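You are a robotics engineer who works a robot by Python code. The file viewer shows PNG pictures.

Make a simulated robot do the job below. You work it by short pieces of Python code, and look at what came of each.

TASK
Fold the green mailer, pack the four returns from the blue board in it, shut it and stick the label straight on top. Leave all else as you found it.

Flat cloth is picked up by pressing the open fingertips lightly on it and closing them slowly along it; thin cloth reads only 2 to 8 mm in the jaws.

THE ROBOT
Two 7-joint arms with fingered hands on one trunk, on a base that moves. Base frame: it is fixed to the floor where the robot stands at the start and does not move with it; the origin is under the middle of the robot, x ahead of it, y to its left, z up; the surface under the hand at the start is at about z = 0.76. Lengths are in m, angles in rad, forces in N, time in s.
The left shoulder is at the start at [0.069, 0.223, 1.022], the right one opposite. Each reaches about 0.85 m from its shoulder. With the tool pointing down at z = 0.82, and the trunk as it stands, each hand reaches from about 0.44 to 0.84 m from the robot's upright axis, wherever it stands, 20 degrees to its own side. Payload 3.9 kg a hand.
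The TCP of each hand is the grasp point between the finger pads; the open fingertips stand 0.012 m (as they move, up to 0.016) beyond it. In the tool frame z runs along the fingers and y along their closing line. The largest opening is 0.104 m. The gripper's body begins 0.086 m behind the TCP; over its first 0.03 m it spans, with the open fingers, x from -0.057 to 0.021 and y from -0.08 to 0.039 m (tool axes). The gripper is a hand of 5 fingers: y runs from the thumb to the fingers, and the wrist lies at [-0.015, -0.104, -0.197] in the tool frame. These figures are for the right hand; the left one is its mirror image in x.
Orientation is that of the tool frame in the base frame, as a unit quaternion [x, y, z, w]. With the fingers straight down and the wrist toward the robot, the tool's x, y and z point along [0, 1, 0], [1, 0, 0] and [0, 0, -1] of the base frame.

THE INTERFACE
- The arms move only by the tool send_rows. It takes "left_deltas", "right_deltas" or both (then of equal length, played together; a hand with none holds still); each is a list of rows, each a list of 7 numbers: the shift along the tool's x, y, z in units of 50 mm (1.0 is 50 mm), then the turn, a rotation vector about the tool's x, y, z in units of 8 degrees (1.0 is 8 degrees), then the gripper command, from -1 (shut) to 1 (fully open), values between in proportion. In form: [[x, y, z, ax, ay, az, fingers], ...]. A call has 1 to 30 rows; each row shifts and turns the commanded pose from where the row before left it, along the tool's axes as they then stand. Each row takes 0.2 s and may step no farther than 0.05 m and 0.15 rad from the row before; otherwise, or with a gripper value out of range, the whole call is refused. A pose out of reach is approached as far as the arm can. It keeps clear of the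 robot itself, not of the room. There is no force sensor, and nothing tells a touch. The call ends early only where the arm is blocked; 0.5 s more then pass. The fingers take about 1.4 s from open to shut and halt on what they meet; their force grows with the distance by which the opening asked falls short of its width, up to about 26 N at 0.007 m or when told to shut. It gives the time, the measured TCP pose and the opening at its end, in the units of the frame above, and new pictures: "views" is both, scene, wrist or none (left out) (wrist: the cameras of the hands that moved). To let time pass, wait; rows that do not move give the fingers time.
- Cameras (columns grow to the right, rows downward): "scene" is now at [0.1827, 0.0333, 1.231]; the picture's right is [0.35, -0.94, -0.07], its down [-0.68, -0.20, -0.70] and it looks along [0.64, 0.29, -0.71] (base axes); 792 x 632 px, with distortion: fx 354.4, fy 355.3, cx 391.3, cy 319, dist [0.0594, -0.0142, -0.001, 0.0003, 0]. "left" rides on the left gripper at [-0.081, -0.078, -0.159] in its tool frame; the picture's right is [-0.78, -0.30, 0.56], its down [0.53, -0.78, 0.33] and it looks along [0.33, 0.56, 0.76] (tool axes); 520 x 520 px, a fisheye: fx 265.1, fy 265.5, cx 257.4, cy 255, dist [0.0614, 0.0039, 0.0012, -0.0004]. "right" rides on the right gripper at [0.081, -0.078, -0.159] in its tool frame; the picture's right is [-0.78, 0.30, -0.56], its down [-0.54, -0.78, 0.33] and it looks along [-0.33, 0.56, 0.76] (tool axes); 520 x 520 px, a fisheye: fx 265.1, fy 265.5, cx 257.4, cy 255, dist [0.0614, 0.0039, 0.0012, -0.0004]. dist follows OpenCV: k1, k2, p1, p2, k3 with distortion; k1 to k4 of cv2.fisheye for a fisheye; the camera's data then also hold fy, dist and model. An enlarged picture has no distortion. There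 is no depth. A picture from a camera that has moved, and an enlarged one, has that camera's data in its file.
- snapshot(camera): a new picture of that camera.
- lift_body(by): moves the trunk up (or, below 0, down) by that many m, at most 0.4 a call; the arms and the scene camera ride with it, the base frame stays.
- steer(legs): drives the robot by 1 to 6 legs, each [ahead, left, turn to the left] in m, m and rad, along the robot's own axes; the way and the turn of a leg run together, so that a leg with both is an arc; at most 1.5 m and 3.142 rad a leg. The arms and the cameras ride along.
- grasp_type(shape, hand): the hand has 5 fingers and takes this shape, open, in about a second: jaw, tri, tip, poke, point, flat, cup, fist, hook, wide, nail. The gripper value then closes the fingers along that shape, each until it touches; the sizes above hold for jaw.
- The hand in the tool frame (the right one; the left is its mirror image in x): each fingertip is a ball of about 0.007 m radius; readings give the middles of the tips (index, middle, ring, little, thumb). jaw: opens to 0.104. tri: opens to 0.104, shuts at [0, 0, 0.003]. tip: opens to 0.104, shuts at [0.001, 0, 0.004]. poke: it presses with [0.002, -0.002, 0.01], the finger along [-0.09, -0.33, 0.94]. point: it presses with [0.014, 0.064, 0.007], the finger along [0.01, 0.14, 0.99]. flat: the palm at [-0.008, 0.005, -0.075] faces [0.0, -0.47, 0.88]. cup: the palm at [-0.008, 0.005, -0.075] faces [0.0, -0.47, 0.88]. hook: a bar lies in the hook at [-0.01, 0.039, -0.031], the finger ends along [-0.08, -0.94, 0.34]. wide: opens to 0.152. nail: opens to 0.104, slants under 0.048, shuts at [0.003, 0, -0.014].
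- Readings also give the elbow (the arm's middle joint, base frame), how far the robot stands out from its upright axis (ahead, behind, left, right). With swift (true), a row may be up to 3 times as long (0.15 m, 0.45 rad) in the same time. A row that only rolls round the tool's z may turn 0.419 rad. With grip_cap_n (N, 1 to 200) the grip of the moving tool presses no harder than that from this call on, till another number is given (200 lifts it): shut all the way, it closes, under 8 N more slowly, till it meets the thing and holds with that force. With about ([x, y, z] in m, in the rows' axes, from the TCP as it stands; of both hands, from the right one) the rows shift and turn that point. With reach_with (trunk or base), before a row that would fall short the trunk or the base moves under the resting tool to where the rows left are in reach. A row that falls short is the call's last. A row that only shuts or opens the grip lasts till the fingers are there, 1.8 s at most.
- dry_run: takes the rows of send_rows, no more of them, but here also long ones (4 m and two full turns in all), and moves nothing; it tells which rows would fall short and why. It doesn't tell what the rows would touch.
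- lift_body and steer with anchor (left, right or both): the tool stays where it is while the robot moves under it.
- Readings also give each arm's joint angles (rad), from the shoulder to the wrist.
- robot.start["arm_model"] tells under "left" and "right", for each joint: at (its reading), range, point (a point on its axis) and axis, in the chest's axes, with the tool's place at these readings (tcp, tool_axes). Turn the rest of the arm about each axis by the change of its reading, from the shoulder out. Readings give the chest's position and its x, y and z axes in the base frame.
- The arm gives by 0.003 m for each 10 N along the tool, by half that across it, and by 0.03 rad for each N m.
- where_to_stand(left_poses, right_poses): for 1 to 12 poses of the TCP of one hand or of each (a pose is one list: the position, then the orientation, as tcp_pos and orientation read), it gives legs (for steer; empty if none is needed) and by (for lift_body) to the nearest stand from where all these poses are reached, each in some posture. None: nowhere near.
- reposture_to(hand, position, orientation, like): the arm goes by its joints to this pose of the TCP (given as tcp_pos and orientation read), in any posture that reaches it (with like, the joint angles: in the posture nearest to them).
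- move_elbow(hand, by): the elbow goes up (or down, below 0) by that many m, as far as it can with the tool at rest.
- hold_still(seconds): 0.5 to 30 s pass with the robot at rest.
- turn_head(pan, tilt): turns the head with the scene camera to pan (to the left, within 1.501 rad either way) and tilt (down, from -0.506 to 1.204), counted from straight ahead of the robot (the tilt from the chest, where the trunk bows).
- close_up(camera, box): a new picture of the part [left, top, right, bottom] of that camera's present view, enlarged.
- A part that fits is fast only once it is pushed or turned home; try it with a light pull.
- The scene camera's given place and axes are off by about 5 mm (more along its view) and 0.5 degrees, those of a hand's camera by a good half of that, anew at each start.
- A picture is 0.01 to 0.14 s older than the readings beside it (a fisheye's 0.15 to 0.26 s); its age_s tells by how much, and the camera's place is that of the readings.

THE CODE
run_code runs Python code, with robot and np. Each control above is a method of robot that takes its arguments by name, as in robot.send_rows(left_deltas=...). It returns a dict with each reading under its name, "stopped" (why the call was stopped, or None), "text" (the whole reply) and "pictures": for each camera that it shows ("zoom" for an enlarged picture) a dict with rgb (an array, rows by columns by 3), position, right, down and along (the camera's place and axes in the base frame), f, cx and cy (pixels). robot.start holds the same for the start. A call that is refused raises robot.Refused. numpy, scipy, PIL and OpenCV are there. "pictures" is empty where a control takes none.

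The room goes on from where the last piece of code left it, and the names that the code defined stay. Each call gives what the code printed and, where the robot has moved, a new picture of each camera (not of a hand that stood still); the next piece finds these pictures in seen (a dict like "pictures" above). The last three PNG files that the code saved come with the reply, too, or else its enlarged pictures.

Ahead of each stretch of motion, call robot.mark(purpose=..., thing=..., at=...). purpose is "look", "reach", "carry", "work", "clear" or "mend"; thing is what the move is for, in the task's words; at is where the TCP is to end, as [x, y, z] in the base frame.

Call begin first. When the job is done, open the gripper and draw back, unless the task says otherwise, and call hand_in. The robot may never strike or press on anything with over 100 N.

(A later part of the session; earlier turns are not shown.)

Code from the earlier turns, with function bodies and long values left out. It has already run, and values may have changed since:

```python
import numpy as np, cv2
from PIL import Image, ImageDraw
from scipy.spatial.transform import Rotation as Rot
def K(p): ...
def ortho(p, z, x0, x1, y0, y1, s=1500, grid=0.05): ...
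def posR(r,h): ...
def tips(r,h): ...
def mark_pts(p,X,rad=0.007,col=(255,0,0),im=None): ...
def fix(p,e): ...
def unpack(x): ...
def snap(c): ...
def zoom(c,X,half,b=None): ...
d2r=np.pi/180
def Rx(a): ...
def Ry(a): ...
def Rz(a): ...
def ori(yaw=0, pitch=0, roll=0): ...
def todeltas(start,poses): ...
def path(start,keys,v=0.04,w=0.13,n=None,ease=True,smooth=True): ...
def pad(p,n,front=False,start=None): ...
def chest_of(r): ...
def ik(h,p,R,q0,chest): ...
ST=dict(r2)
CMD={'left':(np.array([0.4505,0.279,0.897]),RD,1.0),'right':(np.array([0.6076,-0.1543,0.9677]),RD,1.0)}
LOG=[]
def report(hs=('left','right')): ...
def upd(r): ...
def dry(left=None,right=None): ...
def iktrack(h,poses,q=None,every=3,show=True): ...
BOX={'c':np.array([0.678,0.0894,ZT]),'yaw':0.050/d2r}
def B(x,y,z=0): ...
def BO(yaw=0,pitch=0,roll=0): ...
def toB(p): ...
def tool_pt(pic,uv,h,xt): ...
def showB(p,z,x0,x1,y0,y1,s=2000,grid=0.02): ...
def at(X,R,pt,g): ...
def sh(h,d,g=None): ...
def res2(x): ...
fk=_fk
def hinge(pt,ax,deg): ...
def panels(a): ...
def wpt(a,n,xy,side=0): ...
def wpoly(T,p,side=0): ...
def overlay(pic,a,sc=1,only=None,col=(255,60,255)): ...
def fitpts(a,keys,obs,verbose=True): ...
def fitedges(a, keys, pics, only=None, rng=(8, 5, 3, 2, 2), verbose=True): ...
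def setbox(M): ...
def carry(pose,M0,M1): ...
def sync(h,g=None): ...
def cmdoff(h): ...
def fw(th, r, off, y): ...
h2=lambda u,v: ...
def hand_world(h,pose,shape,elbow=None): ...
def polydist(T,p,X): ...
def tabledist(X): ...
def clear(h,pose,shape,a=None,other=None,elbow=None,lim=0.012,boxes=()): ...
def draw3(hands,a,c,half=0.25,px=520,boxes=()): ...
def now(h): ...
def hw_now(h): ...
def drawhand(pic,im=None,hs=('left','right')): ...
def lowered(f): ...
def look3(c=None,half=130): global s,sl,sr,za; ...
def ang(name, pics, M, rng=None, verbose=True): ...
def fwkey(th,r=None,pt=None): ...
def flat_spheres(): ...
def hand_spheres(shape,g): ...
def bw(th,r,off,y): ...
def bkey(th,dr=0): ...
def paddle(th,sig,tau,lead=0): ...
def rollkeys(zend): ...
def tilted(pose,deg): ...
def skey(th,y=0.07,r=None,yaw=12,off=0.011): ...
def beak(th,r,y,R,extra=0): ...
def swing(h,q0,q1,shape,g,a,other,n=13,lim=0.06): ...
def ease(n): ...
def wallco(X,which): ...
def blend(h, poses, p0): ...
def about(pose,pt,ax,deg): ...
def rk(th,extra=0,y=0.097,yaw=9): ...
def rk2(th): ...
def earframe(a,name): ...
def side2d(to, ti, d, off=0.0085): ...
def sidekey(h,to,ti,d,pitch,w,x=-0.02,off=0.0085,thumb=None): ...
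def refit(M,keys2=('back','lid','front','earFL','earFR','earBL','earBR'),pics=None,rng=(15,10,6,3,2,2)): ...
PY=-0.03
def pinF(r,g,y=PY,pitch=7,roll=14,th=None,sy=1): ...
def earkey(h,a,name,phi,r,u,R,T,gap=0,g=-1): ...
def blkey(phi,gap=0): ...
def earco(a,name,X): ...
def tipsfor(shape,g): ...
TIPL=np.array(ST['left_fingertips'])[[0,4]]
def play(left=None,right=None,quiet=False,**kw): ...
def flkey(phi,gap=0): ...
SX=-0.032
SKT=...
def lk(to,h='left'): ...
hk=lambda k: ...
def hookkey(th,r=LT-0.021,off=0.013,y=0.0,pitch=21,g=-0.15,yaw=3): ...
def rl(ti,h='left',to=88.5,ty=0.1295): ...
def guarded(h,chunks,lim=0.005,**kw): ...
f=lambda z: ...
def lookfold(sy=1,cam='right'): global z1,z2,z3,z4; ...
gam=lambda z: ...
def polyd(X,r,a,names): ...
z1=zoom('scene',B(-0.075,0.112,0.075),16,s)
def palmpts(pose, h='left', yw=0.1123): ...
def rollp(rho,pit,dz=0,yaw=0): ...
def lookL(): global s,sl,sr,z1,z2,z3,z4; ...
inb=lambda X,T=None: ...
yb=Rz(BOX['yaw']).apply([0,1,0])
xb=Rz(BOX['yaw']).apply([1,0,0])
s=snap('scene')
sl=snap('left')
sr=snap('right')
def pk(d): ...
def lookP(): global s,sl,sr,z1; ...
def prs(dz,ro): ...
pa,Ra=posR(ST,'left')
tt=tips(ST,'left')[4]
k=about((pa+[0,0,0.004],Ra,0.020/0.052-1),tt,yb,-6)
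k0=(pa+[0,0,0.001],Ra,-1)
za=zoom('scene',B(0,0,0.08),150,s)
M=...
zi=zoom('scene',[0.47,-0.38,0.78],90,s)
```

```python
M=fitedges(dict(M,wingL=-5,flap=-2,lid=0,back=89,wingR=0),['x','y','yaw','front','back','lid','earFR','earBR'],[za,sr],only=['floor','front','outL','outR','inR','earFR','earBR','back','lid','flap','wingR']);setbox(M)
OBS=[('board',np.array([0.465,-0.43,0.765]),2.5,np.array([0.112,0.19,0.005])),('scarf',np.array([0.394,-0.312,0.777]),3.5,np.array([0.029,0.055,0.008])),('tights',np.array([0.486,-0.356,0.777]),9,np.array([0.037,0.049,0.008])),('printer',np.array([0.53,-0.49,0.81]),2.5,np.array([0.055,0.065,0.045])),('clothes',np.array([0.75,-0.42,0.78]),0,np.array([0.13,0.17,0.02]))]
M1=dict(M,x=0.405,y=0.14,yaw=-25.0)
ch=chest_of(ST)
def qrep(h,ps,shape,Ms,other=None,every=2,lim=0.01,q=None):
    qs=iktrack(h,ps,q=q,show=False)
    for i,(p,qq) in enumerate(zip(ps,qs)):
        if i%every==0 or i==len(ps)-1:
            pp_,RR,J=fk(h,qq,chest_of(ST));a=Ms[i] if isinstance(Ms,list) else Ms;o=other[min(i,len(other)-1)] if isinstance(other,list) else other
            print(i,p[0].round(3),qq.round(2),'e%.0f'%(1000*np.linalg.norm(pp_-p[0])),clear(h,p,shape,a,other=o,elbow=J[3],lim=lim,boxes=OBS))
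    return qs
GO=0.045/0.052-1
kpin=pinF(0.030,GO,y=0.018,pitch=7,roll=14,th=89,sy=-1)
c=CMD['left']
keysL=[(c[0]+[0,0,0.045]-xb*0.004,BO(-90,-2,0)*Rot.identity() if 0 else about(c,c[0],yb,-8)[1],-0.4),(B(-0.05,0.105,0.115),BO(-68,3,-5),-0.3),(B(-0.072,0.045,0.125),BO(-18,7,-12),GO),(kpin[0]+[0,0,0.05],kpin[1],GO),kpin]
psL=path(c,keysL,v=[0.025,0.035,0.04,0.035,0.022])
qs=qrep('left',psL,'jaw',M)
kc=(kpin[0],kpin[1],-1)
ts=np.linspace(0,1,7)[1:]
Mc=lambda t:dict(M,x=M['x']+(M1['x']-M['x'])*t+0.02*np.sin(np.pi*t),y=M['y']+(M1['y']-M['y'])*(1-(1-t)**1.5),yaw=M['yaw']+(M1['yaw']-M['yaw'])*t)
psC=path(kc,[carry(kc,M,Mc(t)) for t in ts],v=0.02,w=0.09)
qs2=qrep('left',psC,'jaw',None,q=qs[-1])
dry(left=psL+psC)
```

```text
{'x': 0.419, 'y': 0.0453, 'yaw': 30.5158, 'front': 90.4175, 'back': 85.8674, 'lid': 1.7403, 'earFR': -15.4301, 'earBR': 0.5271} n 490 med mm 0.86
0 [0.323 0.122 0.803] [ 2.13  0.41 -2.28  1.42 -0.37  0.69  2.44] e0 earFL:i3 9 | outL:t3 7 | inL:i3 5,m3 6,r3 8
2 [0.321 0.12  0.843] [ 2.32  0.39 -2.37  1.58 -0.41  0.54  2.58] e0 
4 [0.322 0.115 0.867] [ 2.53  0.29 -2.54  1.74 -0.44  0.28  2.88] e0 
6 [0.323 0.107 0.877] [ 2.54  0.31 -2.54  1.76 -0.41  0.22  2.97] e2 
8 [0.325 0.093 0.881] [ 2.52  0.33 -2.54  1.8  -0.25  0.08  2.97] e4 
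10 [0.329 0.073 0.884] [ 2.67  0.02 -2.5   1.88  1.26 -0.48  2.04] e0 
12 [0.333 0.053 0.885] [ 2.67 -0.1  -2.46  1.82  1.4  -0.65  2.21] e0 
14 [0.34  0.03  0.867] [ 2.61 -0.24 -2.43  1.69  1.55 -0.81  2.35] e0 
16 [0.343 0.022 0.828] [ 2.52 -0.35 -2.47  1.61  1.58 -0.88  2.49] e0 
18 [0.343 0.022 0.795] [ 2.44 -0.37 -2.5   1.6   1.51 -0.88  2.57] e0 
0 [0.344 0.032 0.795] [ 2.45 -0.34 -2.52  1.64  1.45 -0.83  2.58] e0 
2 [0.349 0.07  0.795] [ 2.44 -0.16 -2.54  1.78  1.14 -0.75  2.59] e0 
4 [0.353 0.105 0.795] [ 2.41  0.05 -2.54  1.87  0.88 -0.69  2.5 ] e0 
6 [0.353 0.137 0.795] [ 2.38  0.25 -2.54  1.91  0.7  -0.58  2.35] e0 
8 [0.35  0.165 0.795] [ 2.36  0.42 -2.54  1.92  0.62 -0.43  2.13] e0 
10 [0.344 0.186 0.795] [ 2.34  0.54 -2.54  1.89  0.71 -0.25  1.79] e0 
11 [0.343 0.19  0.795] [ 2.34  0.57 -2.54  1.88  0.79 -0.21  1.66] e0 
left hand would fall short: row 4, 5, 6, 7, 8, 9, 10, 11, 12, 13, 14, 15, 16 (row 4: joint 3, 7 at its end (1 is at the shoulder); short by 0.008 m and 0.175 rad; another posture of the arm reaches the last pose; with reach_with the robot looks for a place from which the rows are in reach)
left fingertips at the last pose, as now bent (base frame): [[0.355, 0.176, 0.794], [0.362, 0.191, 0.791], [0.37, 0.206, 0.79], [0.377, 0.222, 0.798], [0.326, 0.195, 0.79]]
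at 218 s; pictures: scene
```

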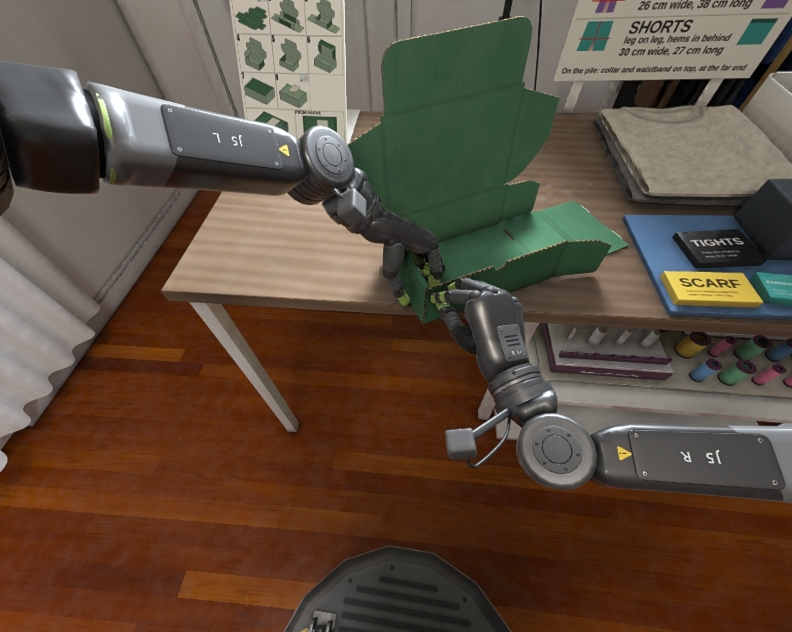

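```python
TIPR=TIPL*[-1,1,1]
c=CMD['left']
kw=(B(-0.036,0.1145,0.030),BO(-90,-2,0),0.016/0.052-1)
kwc=(kw[0],kw[1],-1)
psA=path(c,[kw],v=0.01,w=0.12)+[kwc]
psC=path(kwc,[carry(kwc,M,Mc(t)) for t in ts],v=0.022,w=0.09)
qs=qrep('left',psA,'jaw',M,every=1)
qs=qrep('left',psC,'jaw',None,q=qs[-1])
setbox(M1)
kpin=pinF(0.030,GO,y=0.018,pitch=7,roll=14,th=89,sy=-1)
c2=psC[-1];c2o=(c2[0],c2[1],-0.55)
keysL=[c2o,(c2[0]+[0,0,0.05],c2[1],-0.4),(B(-0.05,0.105,0.115),BO(-68,3,-5),-0.3),(B(-0.072,0.045,0.125),BO(-18,7,-12),GO),(kpin[0]+[0,0,0.05],kpin[1],GO),kpin]
psL=path(c2,keysL,v=[0.025,0.03,0.035,0.04,0.035,0.022])
qs=qrep('left',psL,'jaw',M1,q=qs[-1])
setbox(M)
dry(left=psA+psC+psL)
```

```text
0 [0.325 0.123 0.789] [ 2.11  0.41 -2.29  1.42 -0.37  0.66  2.43] e0 floor:r3 9 | earFL:i3 8,t3 8,m3 9 | wingL:wrist 7 | outL:t3 5 | spL:palm 9,l1 10 | inL:i3 4,m3 5,r3 7
1 [0.326 0.124 0.789] [ 2.17  0.39 -2.35  1.49 -0.42  0.56  2.47] e0 earFL:i3 8,t3 8,m3 8 | outL:t3 5,t2 10 | inL:i3 4,m3 4,r3 6
2 [0.328 0.125 0.79 ] [ 2.24  0.35 -2.42  1.57 -0.46  0.44  2.52] e0 earFL:t3 7,i3 7,m3 8 | outL:t3 4,t2 10 | inL:i3 3,m3 4,r3 5
3 [0.329 0.125 0.79 ] [ 2.32  0.29 -2.5   1.63 -0.48  0.32  2.57] e0 earFL:t3 7,i3 7,m3 7 | outL:t3 4,t2 9 | inL:i3 3,m3 3,r3 4
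4 [0.33  0.126 0.79 ] [ 2.35  0.26 -2.54  1.67 -0.52  0.27  2.62] e0 earFL:t3 6,m3 7,i3 7 | earBL:l3 10 | outL:t3 3,t2 9 | inL:m3 3,i3 3,r3 4
5 [0.33  0.126 0.79 ] [ 2.35  0.27 -2.53  1.67 -0.53  0.27  2.62] e0 earFL:t3 -2,m3 -1,i3 -1 | earBL:l3 2 | outL:t3 -5 | inL:m3 -5,i3 -5,r3 -4
0 [0.335 0.135 0.79 ] [ 2.32  0.31 -2.5   1.63 -0.54  0.33  2.56] e0 
2 [0.358 0.172 0.79 ] [ 2.19  0.44 -2.35  1.47 -0.55  0.58  2.26] e0 
4 [0.381 0.205 0.79 ] [ 2.08  0.48 -2.24  1.26 -0.52  0.83  1.98] e0 
6 [0.398 0.231 0.79 ] [ 2.    0.45 -2.17  1.04 -0.49  1.08  1.73] e0 
8 [0.41  0.249 0.79 ] [ 1.92  0.38 -2.13  0.79 -0.48  1.31  1.51] e0 
10 [0.419 0.258 0.79 ] [ 1.85  0.25 -2.11  0.48 -0.48  1.55  1.29] e0 
11 [0.421 0.259 0.79 ] [ 1.82  0.2  -2.11  0.37 -0.48  1.63  1.23] e0 
0 [0.421 0.259 0.79 ] [ 1.82  0.2  -2.11  0.37 -0.48  1.63  1.23] e0 earFL:t3 3,m3 3,i3 3 | earBL:l3 7 | outL:t3 -0 | inL:m3 -1,i3 -1,r3 0
2 [0.421 0.259 0.825] [ 1.87  0.21 -2.07  0.39 -0.5   1.67  1.27] e0 outL:t3 9 | inL:m3 9,i3 9
4 [0.415 0.258 0.862] [ 1.96  0.31 -2.06  0.57 -0.46  1.58  1.5 ] e0 
6 [0.402 0.256 0.876] [ 2.05  0.46 -2.08  0.85 -0.42  1.36  1.77] e0 
8 [0.39  0.247 0.88 ] [ 2.14  0.59 -2.14  1.13 -0.42  1.09  2.02] e0 
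10 [0.377 0.233 0.883] [ 2.25  0.66 -2.24  1.38 -0.44  0.8   2.3 ] e0 
12 [0.363 0.217 0.885] [ 2.41  0.65 -2.41  1.6  -0.45  0.51  2.59] e0 
14 [0.348 0.198 0.87 ] [ 2.48  0.6  -2.54  1.77 -0.59  0.25  2.97] e1 
16 [0.343 0.19  0.829] [ 2.38  0.61 -2.54  1.79 -0.55  0.12  2.97] e3 
18 [0.343 0.19  0.795] [ 2.29  0.61 -2.54  1.78 -0.59  0.06  2.97] e2 
left hand would fall short: row 17, 18, 19 (row 17: joint 3, 7 at its end (1 is at the shoulder); short by 0.003 m and 0.035 rad; another posture of the arm reaches the last pose; with reach_with the robot looks for a place from which the rows are in reach)
left fingertips at the last pose, as now bent (base frame): [[0.355, 0.176, 0.794], [0.362, 0.191, 0.79], [0.37, 0.206, 0.79], [0.377, 0.222, 0.798], [0.326, 0.195, 0.79]]
at 218 s; pictures: scene
```

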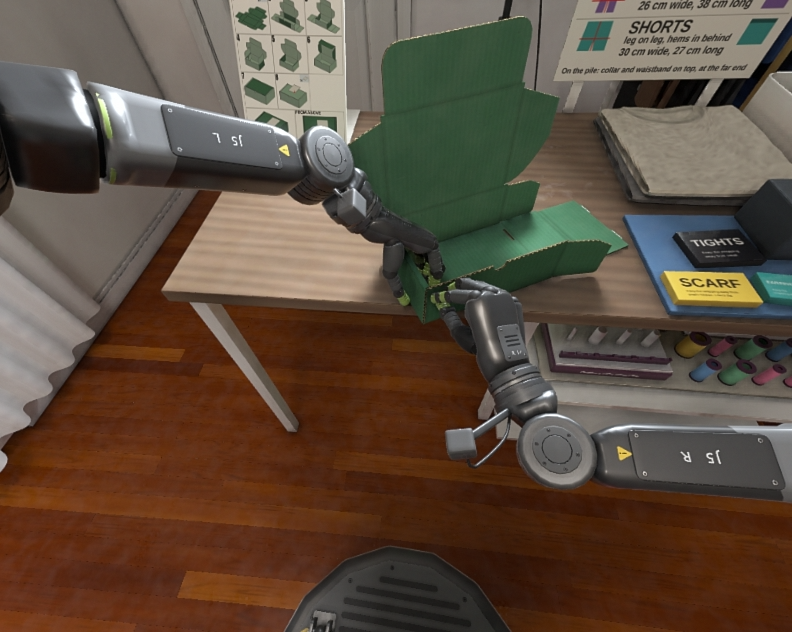

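```python
M1=dict(M,x=0.403,y=0.135,yaw=-26.0);setbox(M1)
qst=np.array([2.25,0.66,-2.24,1.38,-0.44,0.8,2.3])
for yw in(0,-8):
  for pit in(-4,2,8):
    for rol in(-14,-22,-30):
        R=BO(yw,pit,rol);k=at(fw(89,0.034,0,0.018),R,[0,0,0.0035],-1)
        k0=(B(-0.06,0.08,0.12),BO(-45,0,-8),-1)
        q=iktrack('left',path(k0,[(k[0]+[0,0,0.07],R,-1),k]),q=qst,show=False)[-1];pp_,RR,J=fk('left',q,ch)
        print((yw,pit,rol),q.round(2),'e%.0f'%(1000*np.linalg.norm(pp_-k[0])),clear('left',(k[0],R,-0.85),'jaw',M1,elbow=J[3],lim=0.012))
setbox(M)
```

```text
(0, -4, -14) [ 2.32  0.5  -2.54  1.65 -0.5   0.32  2.97] e2 front:i3 2,m3 2,r3 3
(0, -4, -22) [ 2.31  0.52 -2.54  1.66 -0.43  0.31  2.97] e0 front:i3 2,m3 2,r3 3
(0, -4, -30) [ 2.24  0.59 -2.47  1.61 -0.3   0.36  2.86] e0 front:i3 1,m3 2,r3 3 | earFL:palm 6,l1 7 | outL:palm 5,l1 7 | spL:palm 0,l1 2 | inL:palm 1,l1 1
(0, 2, -14) [ 2.32  0.55 -2.54  1.73 -0.54  0.18  2.97] e2 front:i3 2,m3 2,r3 2
(0, 2, -22) [ 2.31  0.57 -2.54  1.74 -0.47  0.16  2.97] e1 front:i3 2,m3 2,r3 2
(0, 2, -30) [ 2.24  0.64 -2.47  1.7  -0.31  0.21  2.84] e0 front:i3 2,m3 2,l1 2 | earFL:l1 7,palm 7 | outL:palm 6,l1 7 | spL:palm 1,l1 2 | inL:l1 1,palm 2
(0, 8, -14) [ 2.3   0.61 -2.54  1.8  -0.59  0.04  2.97] e2 front:i3 2,m3 2,l3 2
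(0, 8, -22) [ 2.29  0.62 -2.54  1.81 -0.51  0.01  2.97] e1 front:l1 1,i3 1,m3 2
(0, 8, -30) [ 2.23  0.69 -2.46  1.79 -0.32  0.06  2.8 ] e0 front:l1 -5,palm 1 | earFL:l1 7,palm 7 | outL:palm 6,l1 7 | spL:palm 2,l1 2 | inL:l1 1,palm 2
(-8, -4, -14) [ 2.33  0.47 -2.54  1.65 -0.56  0.35  2.97] e0 front:i3 1,m3 3,t3 3
(-8, -4, -22) [ 2.27  0.52 -2.49  1.59 -0.39  0.41  2.82] e0 front:i3 1,m3 3,t3 3
(-8, -4, -30) [ 2.17  0.59 -2.4   1.52 -0.29  0.52  2.73] e0 front:i3 1,m3 3,t3 3 | earFL:palm 10,l1 11 | outL:palm 8,l1 10 | spL:palm 3,l1 5 | inL:palm 3,l1 4
(-8, 2, -14) [ 2.33  0.53 -2.54  1.72 -0.61  0.21  2.97] e1 front:i3 1,m3 3,t3 3
(-8, 2, -22) [ 2.28  0.58 -2.49  1.68 -0.39  0.27  2.79] e0 front:i3 1,m3 3,t3 3
(-8, 2, -30) [ 2.17  0.66 -2.38  1.61 -0.31  0.38  2.7 ] e0 front:i3 1,m3 3,t3 3 | earFL:palm 9,l1 9 | outL:palm 8,l1 9 | spL:palm 3,l1 4 | inL:palm 3,l1 4
(-8, 8, -14) [ 2.32  0.58 -2.54  1.79 -0.66  0.08  2.97] e1 front:i3 1,m3 3,t3 3
(-8, 8, -22) [ 2.26  0.64 -2.48  1.76 -0.39  0.13  2.74] e0 front:i3 1,m3 3,t3 3
(-8, 8, -30) [ 2.14  0.72 -2.35  1.69 -0.31  0.25  2.66] e0 front:i3 1,m3 3,t3 3 | earFL:l1 8,palm 8 | outL:palm 7,l1 8 | spL:palm 2,l1 3 | inL:l1 3,palm 3
at 218 s; pictures: none, as the robot has not moved
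```

```python
setbox(M1)
RB0=BO(26,0,53)
kb0=earkey('right',M1,'earBR',0,0.060,0.025,RB0,TIPR,gap=0.012)
print('BR start',toB(kb0[0]),kb0[0])
W=(B(0.075,-0.27,0.135),BO(22,12,46),-1)
setbox(M)
xb=Rz(BOX['yaw']).apply([1,0,0]);yb=Rz(BOX['yaw']).apply([0,1,0])
kw=(B(-0.036,0.1150,0.030),BO(-90,-2,5),0.016/0.052-1);kwc=(kw[0],kw[1],-1)
psA=path(CMD['left'],[kw],v=0.01,w=0.12);psA=psA+[kwc,kwc]
Mc=lambda t:dict(M,x=M['x']+(M1['x']-M['x'])*t+0.018*np.sin(np.pi*t),y=M['y']+(M1['y']-M['y'])*(1-(1-t)**1.5),yaw=M['yaw']+(M1['yaw']-M['yaw'])*t)
psC=path(kwc,[carry(kwc,M,Mc(t)) for t in ts],v=0.022,w=0.085)
Ms=[M]*len(psA)+[Mc(np.clip(((p[1]*kwc[1].inv()).as_rotvec()[2]/d2r)/(M1['yaw']-M['yaw']),0,1)) for p in psC]
c=CMD['right']
psR=path(c,[(c[0]-xb*0.018+[0,0,0.012],c[1],-1),(np.array([0.275,0.02,0.905]),ori(20,48,26),-1),(np.array([0.31,-0.08,0.925]),ori(6,28,38),-1),W],v=[0.012,0.035,0.035,0.03],n=len(Ms))
psL=psA+psC;print(len(psA),len(psC),len(psR))
qL=iktrack('left',psL,show=False)
oth=[hand_world('left',p,'jaw',fk('left',q,ch)[2][3]) for p,q in zip(psL,qL)]
Ms=Ms+[M1]*5
qR=qrep('right',psR,'jaw',Ms,other=oth,every=1,lim=0.025)
for a in Ms[len(psA):]:
    P=panels(a);print(round(a['yaw']),wpoly(*P['inR'])[:,1].min().round(3),end='; ')
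dry(left=psL,right=psR)
```

```text
BR start [ 0.1041 -0.1733  0.0271] [ 0.4206 -0.0664  0.7871]
7 13 20
0 [0.284 0.085 0.822] [ 1.35  0.7  -1.84  2.17 -0.83 -1.17  2.23] e0 front:i3 5,m3 5,r3 8 | earFL:i3 8 | outL:i3 8 | spL:i3 12,i2 16 | inL:i3 9 | OTHER:m3-i2 32
1 [0.278 0.083 0.825] [ 1.34  0.71 -1.84  2.19 -0.83 -1.18  2.22] e0 front:i3 11,m3 11,r3 15 | earFL:i3 13 | outL:i3 13 | spL:i3 17,i2 22 | inL:i3 15 | OTHER:m3-i2 38
2 [0.273 0.08  0.829] [ 1.35  0.72 -1.85  2.22 -0.83 -1.19  2.21] e0 front:i3 17,m3 17,r3 20 | earFL:i3 19 | outL:i3 18 | spL:i3 21 | inL:i3 21
3 [0.272 0.075 0.834] [ 1.36  0.74 -1.84  2.24 -0.81 -1.19  2.2 ] e0 front:i3 20,m3 20,r3 24 | earFL:i3 23 | outL:i3 22 | spL:i3 24 | inL:i3 24
4 [0.272 0.068 0.846] [ 1.39  0.76 -1.82  2.29 -0.71 -1.19  2.18] e0 front:m3 24
5 [0.273 0.058 0.863] [ 1.45  0.8  -1.8   2.35 -0.59 -1.19  2.15] e0 
6 [0.273 0.045 0.882] [ 1.51  0.85 -1.77  2.4  -0.46 -1.18  2.13] e0 
7 [0.274 0.03  0.898] [ 1.58  0.91 -1.74  2.44 -0.33 -1.16  2.11] e0 
8 [0.275 0.016 0.906] [ 1.62  0.96 -1.72  2.46 -0.22 -1.13  2.11] e0 
9 [0.279 0.    0.912] [ 1.66  1.02 -1.7   2.46 -0.11 -1.07  2.11] e0 
10 [ 0.284 -0.018  0.917] [ 1.71  1.09 -1.69  2.45 -0.   -0.98  2.11] e0 
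11 [ 0.291 -0.037  0.92 ] [ 1.75  1.15 -1.68  2.42  0.12 -0.9   2.09] e0 
12 [ 0.298 -0.055  0.923] [ 1.8   1.21 -1.68  2.39  0.25 -0.81  2.05] e0 
13 [ 0.306 -0.072  0.925] [ 1.84  1.25 -1.69  2.34  0.39 -0.74  1.98] e0 
14 [ 0.313 -0.087  0.925] [ 1.88  1.27 -1.7   2.29  0.51 -0.68  1.92] e0 
15 [ 0.321 -0.1    0.922] [ 1.9   1.29 -1.72  2.23  0.63 -0.61  1.84] e0 
16 [ 0.329 -0.113  0.917] [ 1.92  1.3  -1.75  2.17  0.74 -0.55  1.76] e0 
17 [ 0.338 -0.125  0.909] [ 1.94  1.3  -1.78  2.11  0.87 -0.49  1.66] e0 
18 [ 0.347 -0.136  0.9  ] [ 1.95  1.3  -1.82  2.04  1.01 -0.44  1.56] e0 
19 [ 0.352 -0.141  0.895] [ 1.95  1.29 -1.83  2.    1.08 -0.42  1.49] e0 
28 -0.229; 23 -0.223; 19 -0.216; 14 -0.207; 9 -0.197; 5 -0.187; 0 -0.175; -5 -0.172; -10 -0.167; -14 -0.162; -19 -0.156; -24 -0.15; -26 -0.147; -26 -0.147; -26 -0.147; -26 -0.147; -26 -0.147; -26 -0.147; every row is in reach
left fingertips at the last pose, as now bent (base frame): [[0.408, 0.24, 0.784], [0.423, 0.233, 0.786], [0.438, 0.225, 0.792], [0.45, 0.217, 0.805], [0.429, 0.269, 0.788]]
right fingertips at the last pose, as now bent (base frame): [[0.358, -0.135, 0.897], [0.354, -0.146, 0.886], [0.354, -0.159, 0.875], [0.353, -0.179, 0.874], [0.353, -0.141, 0.894]]
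at 218 s; pictures: scene
```

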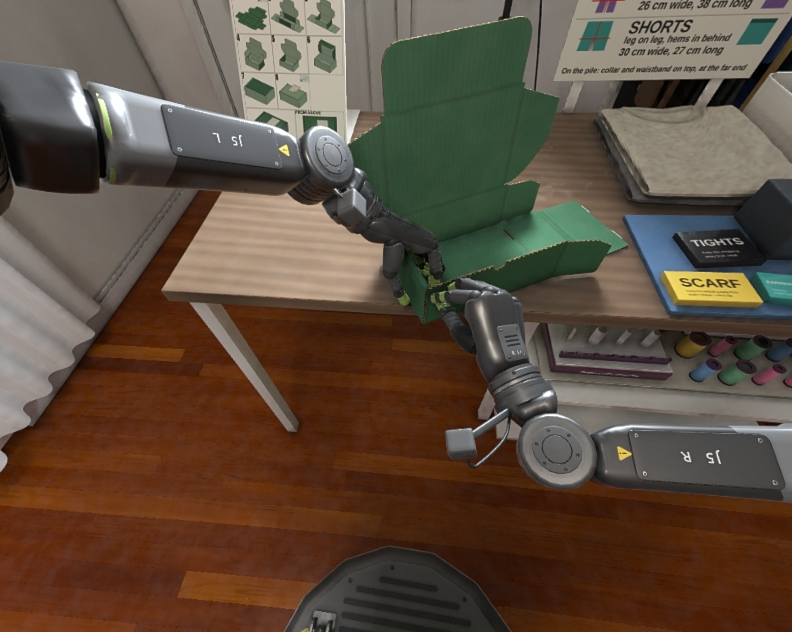

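```python
psL=psA+[kwc]+psC
psR=path(c,[(c[0]-xb*0.016+[0,0,0.014],c[1],-1),(np.array([0.285,0.018,0.905]),ori(20,46,27),-1),(np.array([0.315,-0.08,0.925]),ori(6,28,38),-1),W],v=[0.012,0.035,0.035,0.03],n=len(psL))
robot.mark(purpose='carry',thing='green mailer',at=[float(v) for v in psL[-1][0]])
play(left=psL,right=psR,grip_cap_n=200)
setbox(M1);look3(B(0,0,0.08),160)
ALL=['floor','front','outL','outR','inR','earFR','earBR','back','lid','flap','wing']
M=fitedges(dict(M1,front=86,back=86),['x','y','yaw','front','back','lid','earFR','earBR','outR'],[za,sl,sr],only=ALL,rng=(14,10,6,4,3,2));setbox(M)
overlay(za,M,1.5).save('a.png');overlay(sr,M,1.8).save('b.png')
```

```text
left pos [0.4208 0.2534 0.7892] err mm [-0.3 -0.7 -0.8] rot err deg [-0.3  0.1  0.1] w 0.0019 jaw q [1.827, 0.342, -1.897, 0.635, -0.668, 1.489, 1.283] elbow [0.1678, 0.4068, 1.0301]
right pos [ 0.3521 -0.1408  0.8941] err mm [ 0.1 -0.2 -0.9] rot err deg [ 0.  -0.2  0.1] w 0.0001 jaw q [1.993, 1.295, -1.876, 2.009, 1.082, -0.412, 1.501] elbow [-0.0458, -0.4435, 1.0385]
clock 223.8
{'x': 0.4203, 'y': 0.1333, 'yaw': -16.7948, 'front': 90.1304, 'back': 85.2157, 'lid': 3.3464, 'earFR': 1.7368, 'earBR': -0.3434, 'outR': 0.0121} n 738 med mm 0.94
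at 224 s; pictures: scene, right, left, a.png, b.png
```

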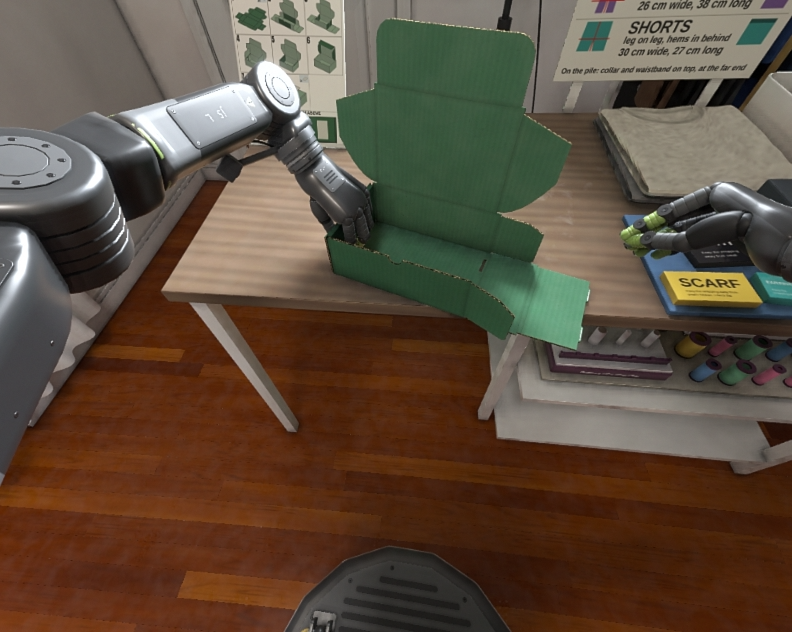

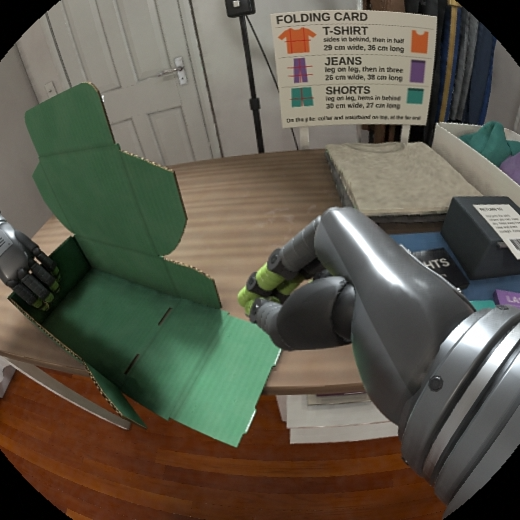

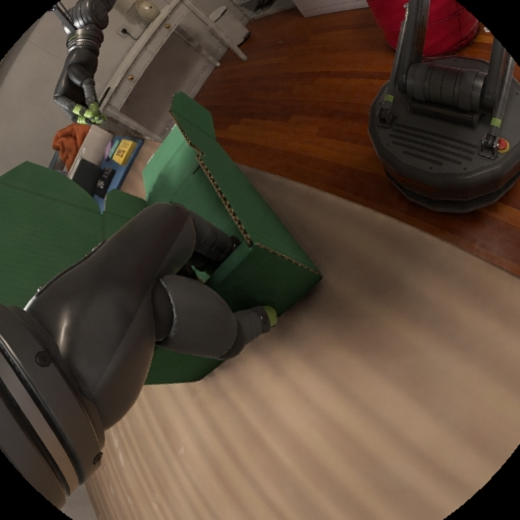

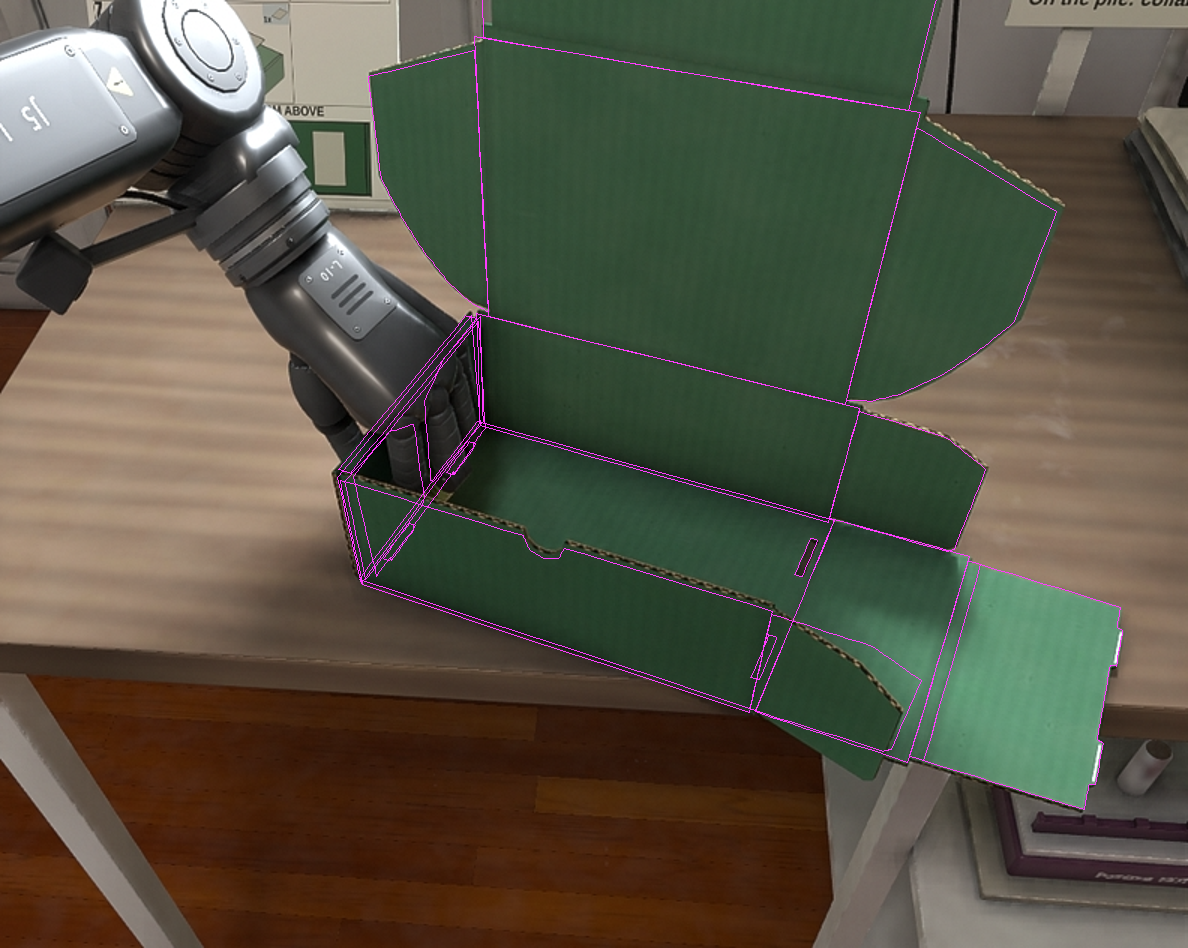

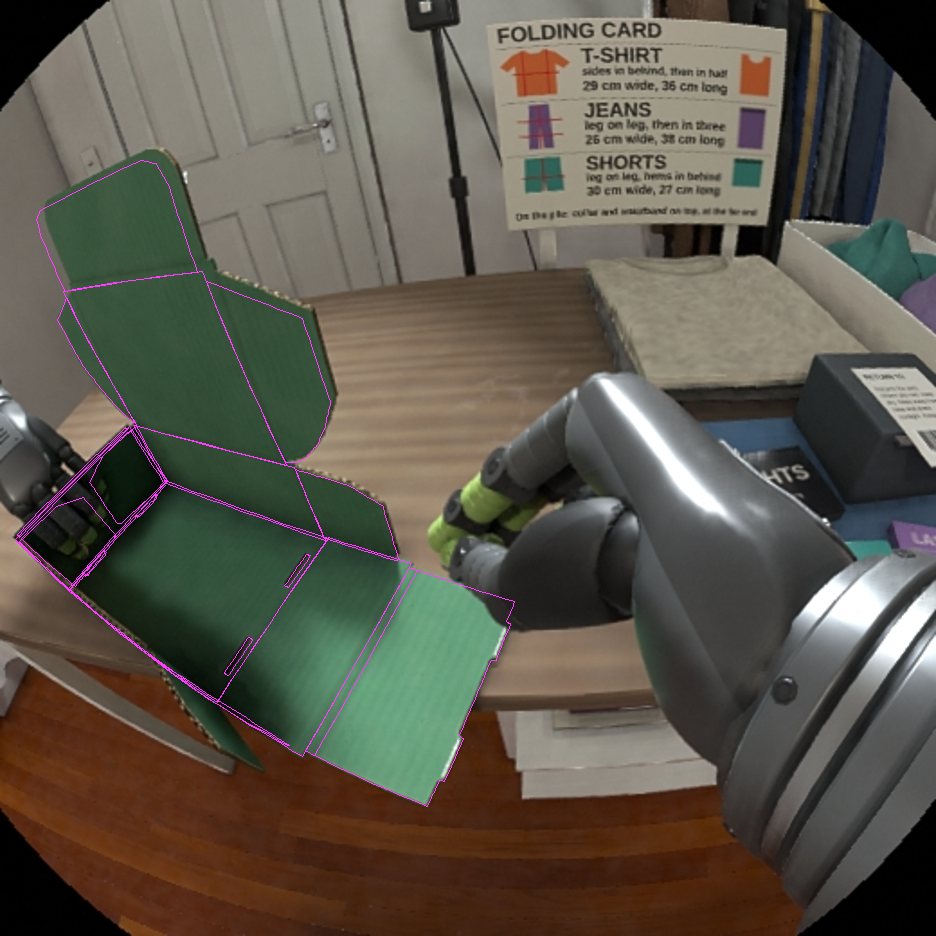

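```python
M=dict(M,earFR=-16)
c=CMD['left'];k1=about(c,c[0],[0,0,1],-9.5)
Rr=Rz(-9.5);cc=c[0]+Rr.apply(np.array([M['x'],M['y'],0.79])-c[0]);M1=dict(M,x=cc[0],y=cc[1],yaw=M['yaw']-9.5);setbox(M1);print(M1['x'],M1['y'],M1['yaw'])
RPIN=BO(-5,0,-23)
kpin=at(fw(89,0.034,0,0.018),RPIN,[0,0,0.0035],GO)
khov=(kpin[0]+[0,0,0.072],RPIN,GO)
ps1=path(c,[k1],w=0.06)
k1o=(k1[0],k1[1],-0.5)
ps2=[k1o]+path(k1o,[(k1[0]+[0,0,0.05],Rz(6)*k1[1],-0.35),(B(-0.05,0.105,0.118),BO(-70,0,-4),-0.3),(B(-0.070,0.045,0.122),BO(-22,0,-18),GO),khov],v=[0.03,0.035,0.04,0.03])
qs=qrep('left',ps1+ps2+path(khov,[kpin],v=0.025),'jaw',M1,every=1)
t=dry(left=ps1+ps2+path(khov,[kpin],v=0.025))
```

```text
0.4003407740562194 0.1350899051111289 -26.29477158630802
0 [0.421 0.254 0.79 ] [ 1.82  0.31 -1.9   0.58 -0.67  1.52  1.24] e0 earFL:i3 -3,m3 -2,r3 -1 | earBL:l3 2 | outL:t3 -3,i3 0,m3 1 | inL:i3 -7,m3 -6,r3 -5
1 [0.421 0.254 0.79 ] [ 1.81  0.27 -1.9   0.51 -0.67  1.58  1.18] e0 earFL:i3 -3,m3 -2,t3 -0 | earBL:l3 4,r3 10 | outL:t3 -3,i3 -0,m3 1 | inL:i3 -7,m3 -6,r3 -3
2 [0.421 0.254 0.79 ] [ 1.79  0.23 -1.9   0.42 -0.68  1.64  1.11] e0 earFL:i3 -3,m3 -1,t3 -0 | earBL:l3 7 | outL:t3 -3,i3 -0,m3 2 | inL:i3 -7,m3 -5,r3 -2
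3 [0.421 0.254 0.79 ] [ 1.79  0.2  -1.9   0.37 -0.68  1.68  1.07] e0 earFL:i3 -4,m3 -1,t3 -0 | earBL:l3 8 | outL:t3 -3,i3 -1,m3 2 | inL:i3 -7,m3 -5,r3 -1
4 [0.421 0.254 0.79 ] [ 1.79  0.2  -1.9   0.37 -0.68  1.68  1.07] e0 earFL:i3 9 | outL:t3 9 | inL:i3 5,m3 8
5 [0.421 0.254 0.807] [ 1.82  0.24 -1.9   0.44 -0.68  1.66  1.13] e0 inL:i3 7,m3 9
6 [0.421 0.254 0.835] [ 1.88  0.28 -1.89  0.52 -0.66  1.63  1.23] e0 inL:i3 9
7 [0.42  0.254 0.851] [ 1.91  0.31 -1.89  0.56 -0.65  1.61  1.35] e0 
8 [0.414 0.253 0.865] [ 1.94  0.35 -1.9   0.64 -0.63  1.57  1.5 ] e0 
9 [0.407 0.252 0.875] [ 1.97  0.4  -1.91  0.73 -0.61  1.51  1.64] e0 
10 [0.401 0.251 0.878] [ 2.    0.44 -1.92  0.82 -0.6   1.44  1.78] e0 
11 [0.395 0.248 0.879] [ 2.02  0.49 -1.94  0.92 -0.59  1.35  1.91] e0 
12 [0.389 0.243 0.88 ] [ 2.04  0.54 -1.96  1.02 -0.58  1.26  2.05] e0 
13 [0.383 0.237 0.881] [ 2.07  0.57 -1.99  1.11 -0.58  1.17  2.18] e0 
14 [0.377 0.23  0.881] [ 2.1   0.6  -2.02  1.2  -0.59  1.07  2.32] e0 
15 [0.37  0.222 0.882] [ 2.14  0.63 -2.06  1.29 -0.6   0.97  2.47] e0 
16 [0.364 0.214 0.882] [ 2.19  0.64 -2.11  1.38 -0.61  0.87  2.62] e0 
17 [0.357 0.206 0.882] [ 2.24  0.65 -2.18  1.46 -0.63  0.77  2.77] e0 
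18 [0.351 0.199 0.879] [ 2.29  0.66 -2.25  1.56 -0.64  0.65  2.92] e0 
19 [0.343 0.191 0.874] [ 2.4   0.61 -2.42  1.65 -0.52  0.49  2.97] e0 
20 [0.34  0.187 0.871] [ 2.45  0.57 -2.5   1.69 -0.43  0.4   2.97] e0 
21 [0.34  0.187 0.859] [ 2.42  0.57 -2.5   1.69 -0.43  0.38  2.96] e0 
22 [0.34  0.187 0.835] [ 2.36  0.58 -2.5   1.69 -0.45  0.34  2.95] e0 
23 [0.34  0.187 0.811] [ 2.31  0.58 -2.49  1.69 -0.48  0.3   2.94] e0 
24 [0.34  0.187 0.799] [ 2.28  0.58 -2.49  1.68 -0.48  0.28  2.92] e0 
every row is in reach
left fingertips at the last pose, as now bent (base frame): [[0.343, 0.173, 0.798], [0.35, 0.189, 0.792], [0.357, 0.206, 0.788], [0.366, 0.222, 0.794], [0.33, 0.188, 0.797]]
at 224 s; pictures: scene
```

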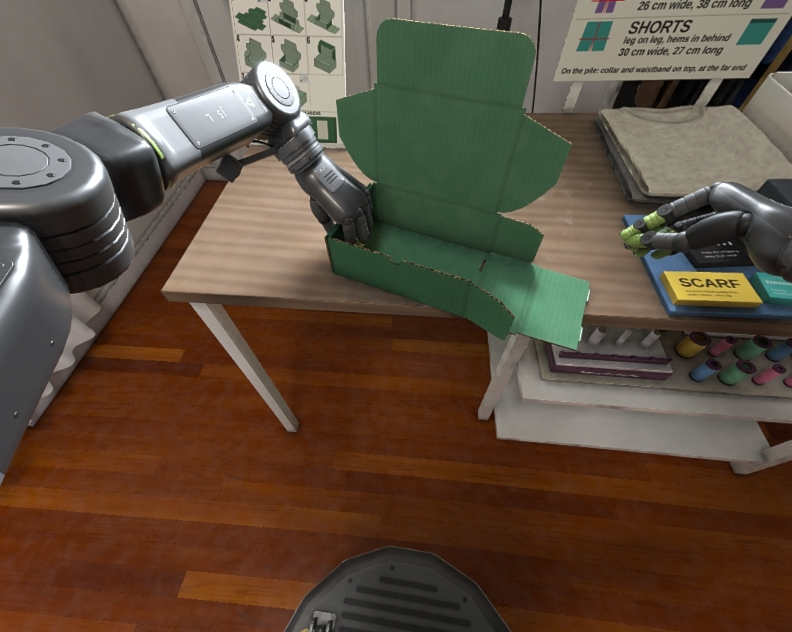

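```python
robot.mark(purpose='carry',thing='green mailer',at=[float(v) for v in k1[0]])
play(left=ps1,quiet=True)
robot.mark(purpose='reach',thing='front wall of the mailer',at=[float(v) for v in kpin[0]])
play(left=ps2)
upd(robot.grasp_type(shape='tip',hand='right'));sync('right',1.0)
report(['right'])
look3(B(0,0,0.08),160)
M=fitedges(dict(M1,front=88,back=86,earFR=-16),['x','y','yaw','front','back','lid','flap'],[za,sl,sr],only=ALL,rng=(14,10,6,4,3,2))
M=fitedges(M,['x','y','yaw','front','back','lid','flap','earFR','earBR','outR','wingL','wingR'],[za,sl,sr],only=ALL,rng=(4,3,2));setbox(M)
overlay(za,M,1.5).save('a.png');overlay(sl,M,1.8).save('b.png')
Image.fromarray(gam(zoom('right',B(0,0.11,0.02),45,sr))).resize((900,900)).save('c.png')
```

```text
left pos [0.3379 0.1854 0.8703] err mm [-2.  -1.1 -0.4] rot err deg [-0.1  0.3 -0.6] w 0.0435 jaw q [2.433, 0.585, -2.478, 1.693, -0.464, 0.415, 2.995] elbow [0.0773, 0.4862, 1.1817]
clock 231.1
right pos [ 0.3522 -0.1402  0.8951] err mm [0. 0. 0.] rot err deg [0. 0. 0.] w 0.0977 tip q [1.986, 1.29, -1.878, 2.007, 1.072, -0.408, 1.51] elbow [-0.0438, -0.4424, 1.0395]
{'x': 0.3977, 'y': 0.1363, 'yaw': -28.4854, 'front': 89.495, 'back': 86.6712, 'lid': -1.4148, 'flap': 1.8709} n 869 med mm 1.03
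{'x': 0.3978, 'y': 0.1363, 'yaw': -28.6494, 'front': 89.533, 'back': 85.554, 'lid': 0.0001, 'flap': 2.784, 'earFR': -16.0809, 'earBR': -0.0631, 'outR': 0.9391, 'wingL': 0.8955, 'wingR': 0.6399} n 884 med mm 0.8
at 233 s; pictures: scene, right, left, a.png, b.png, c.png
```

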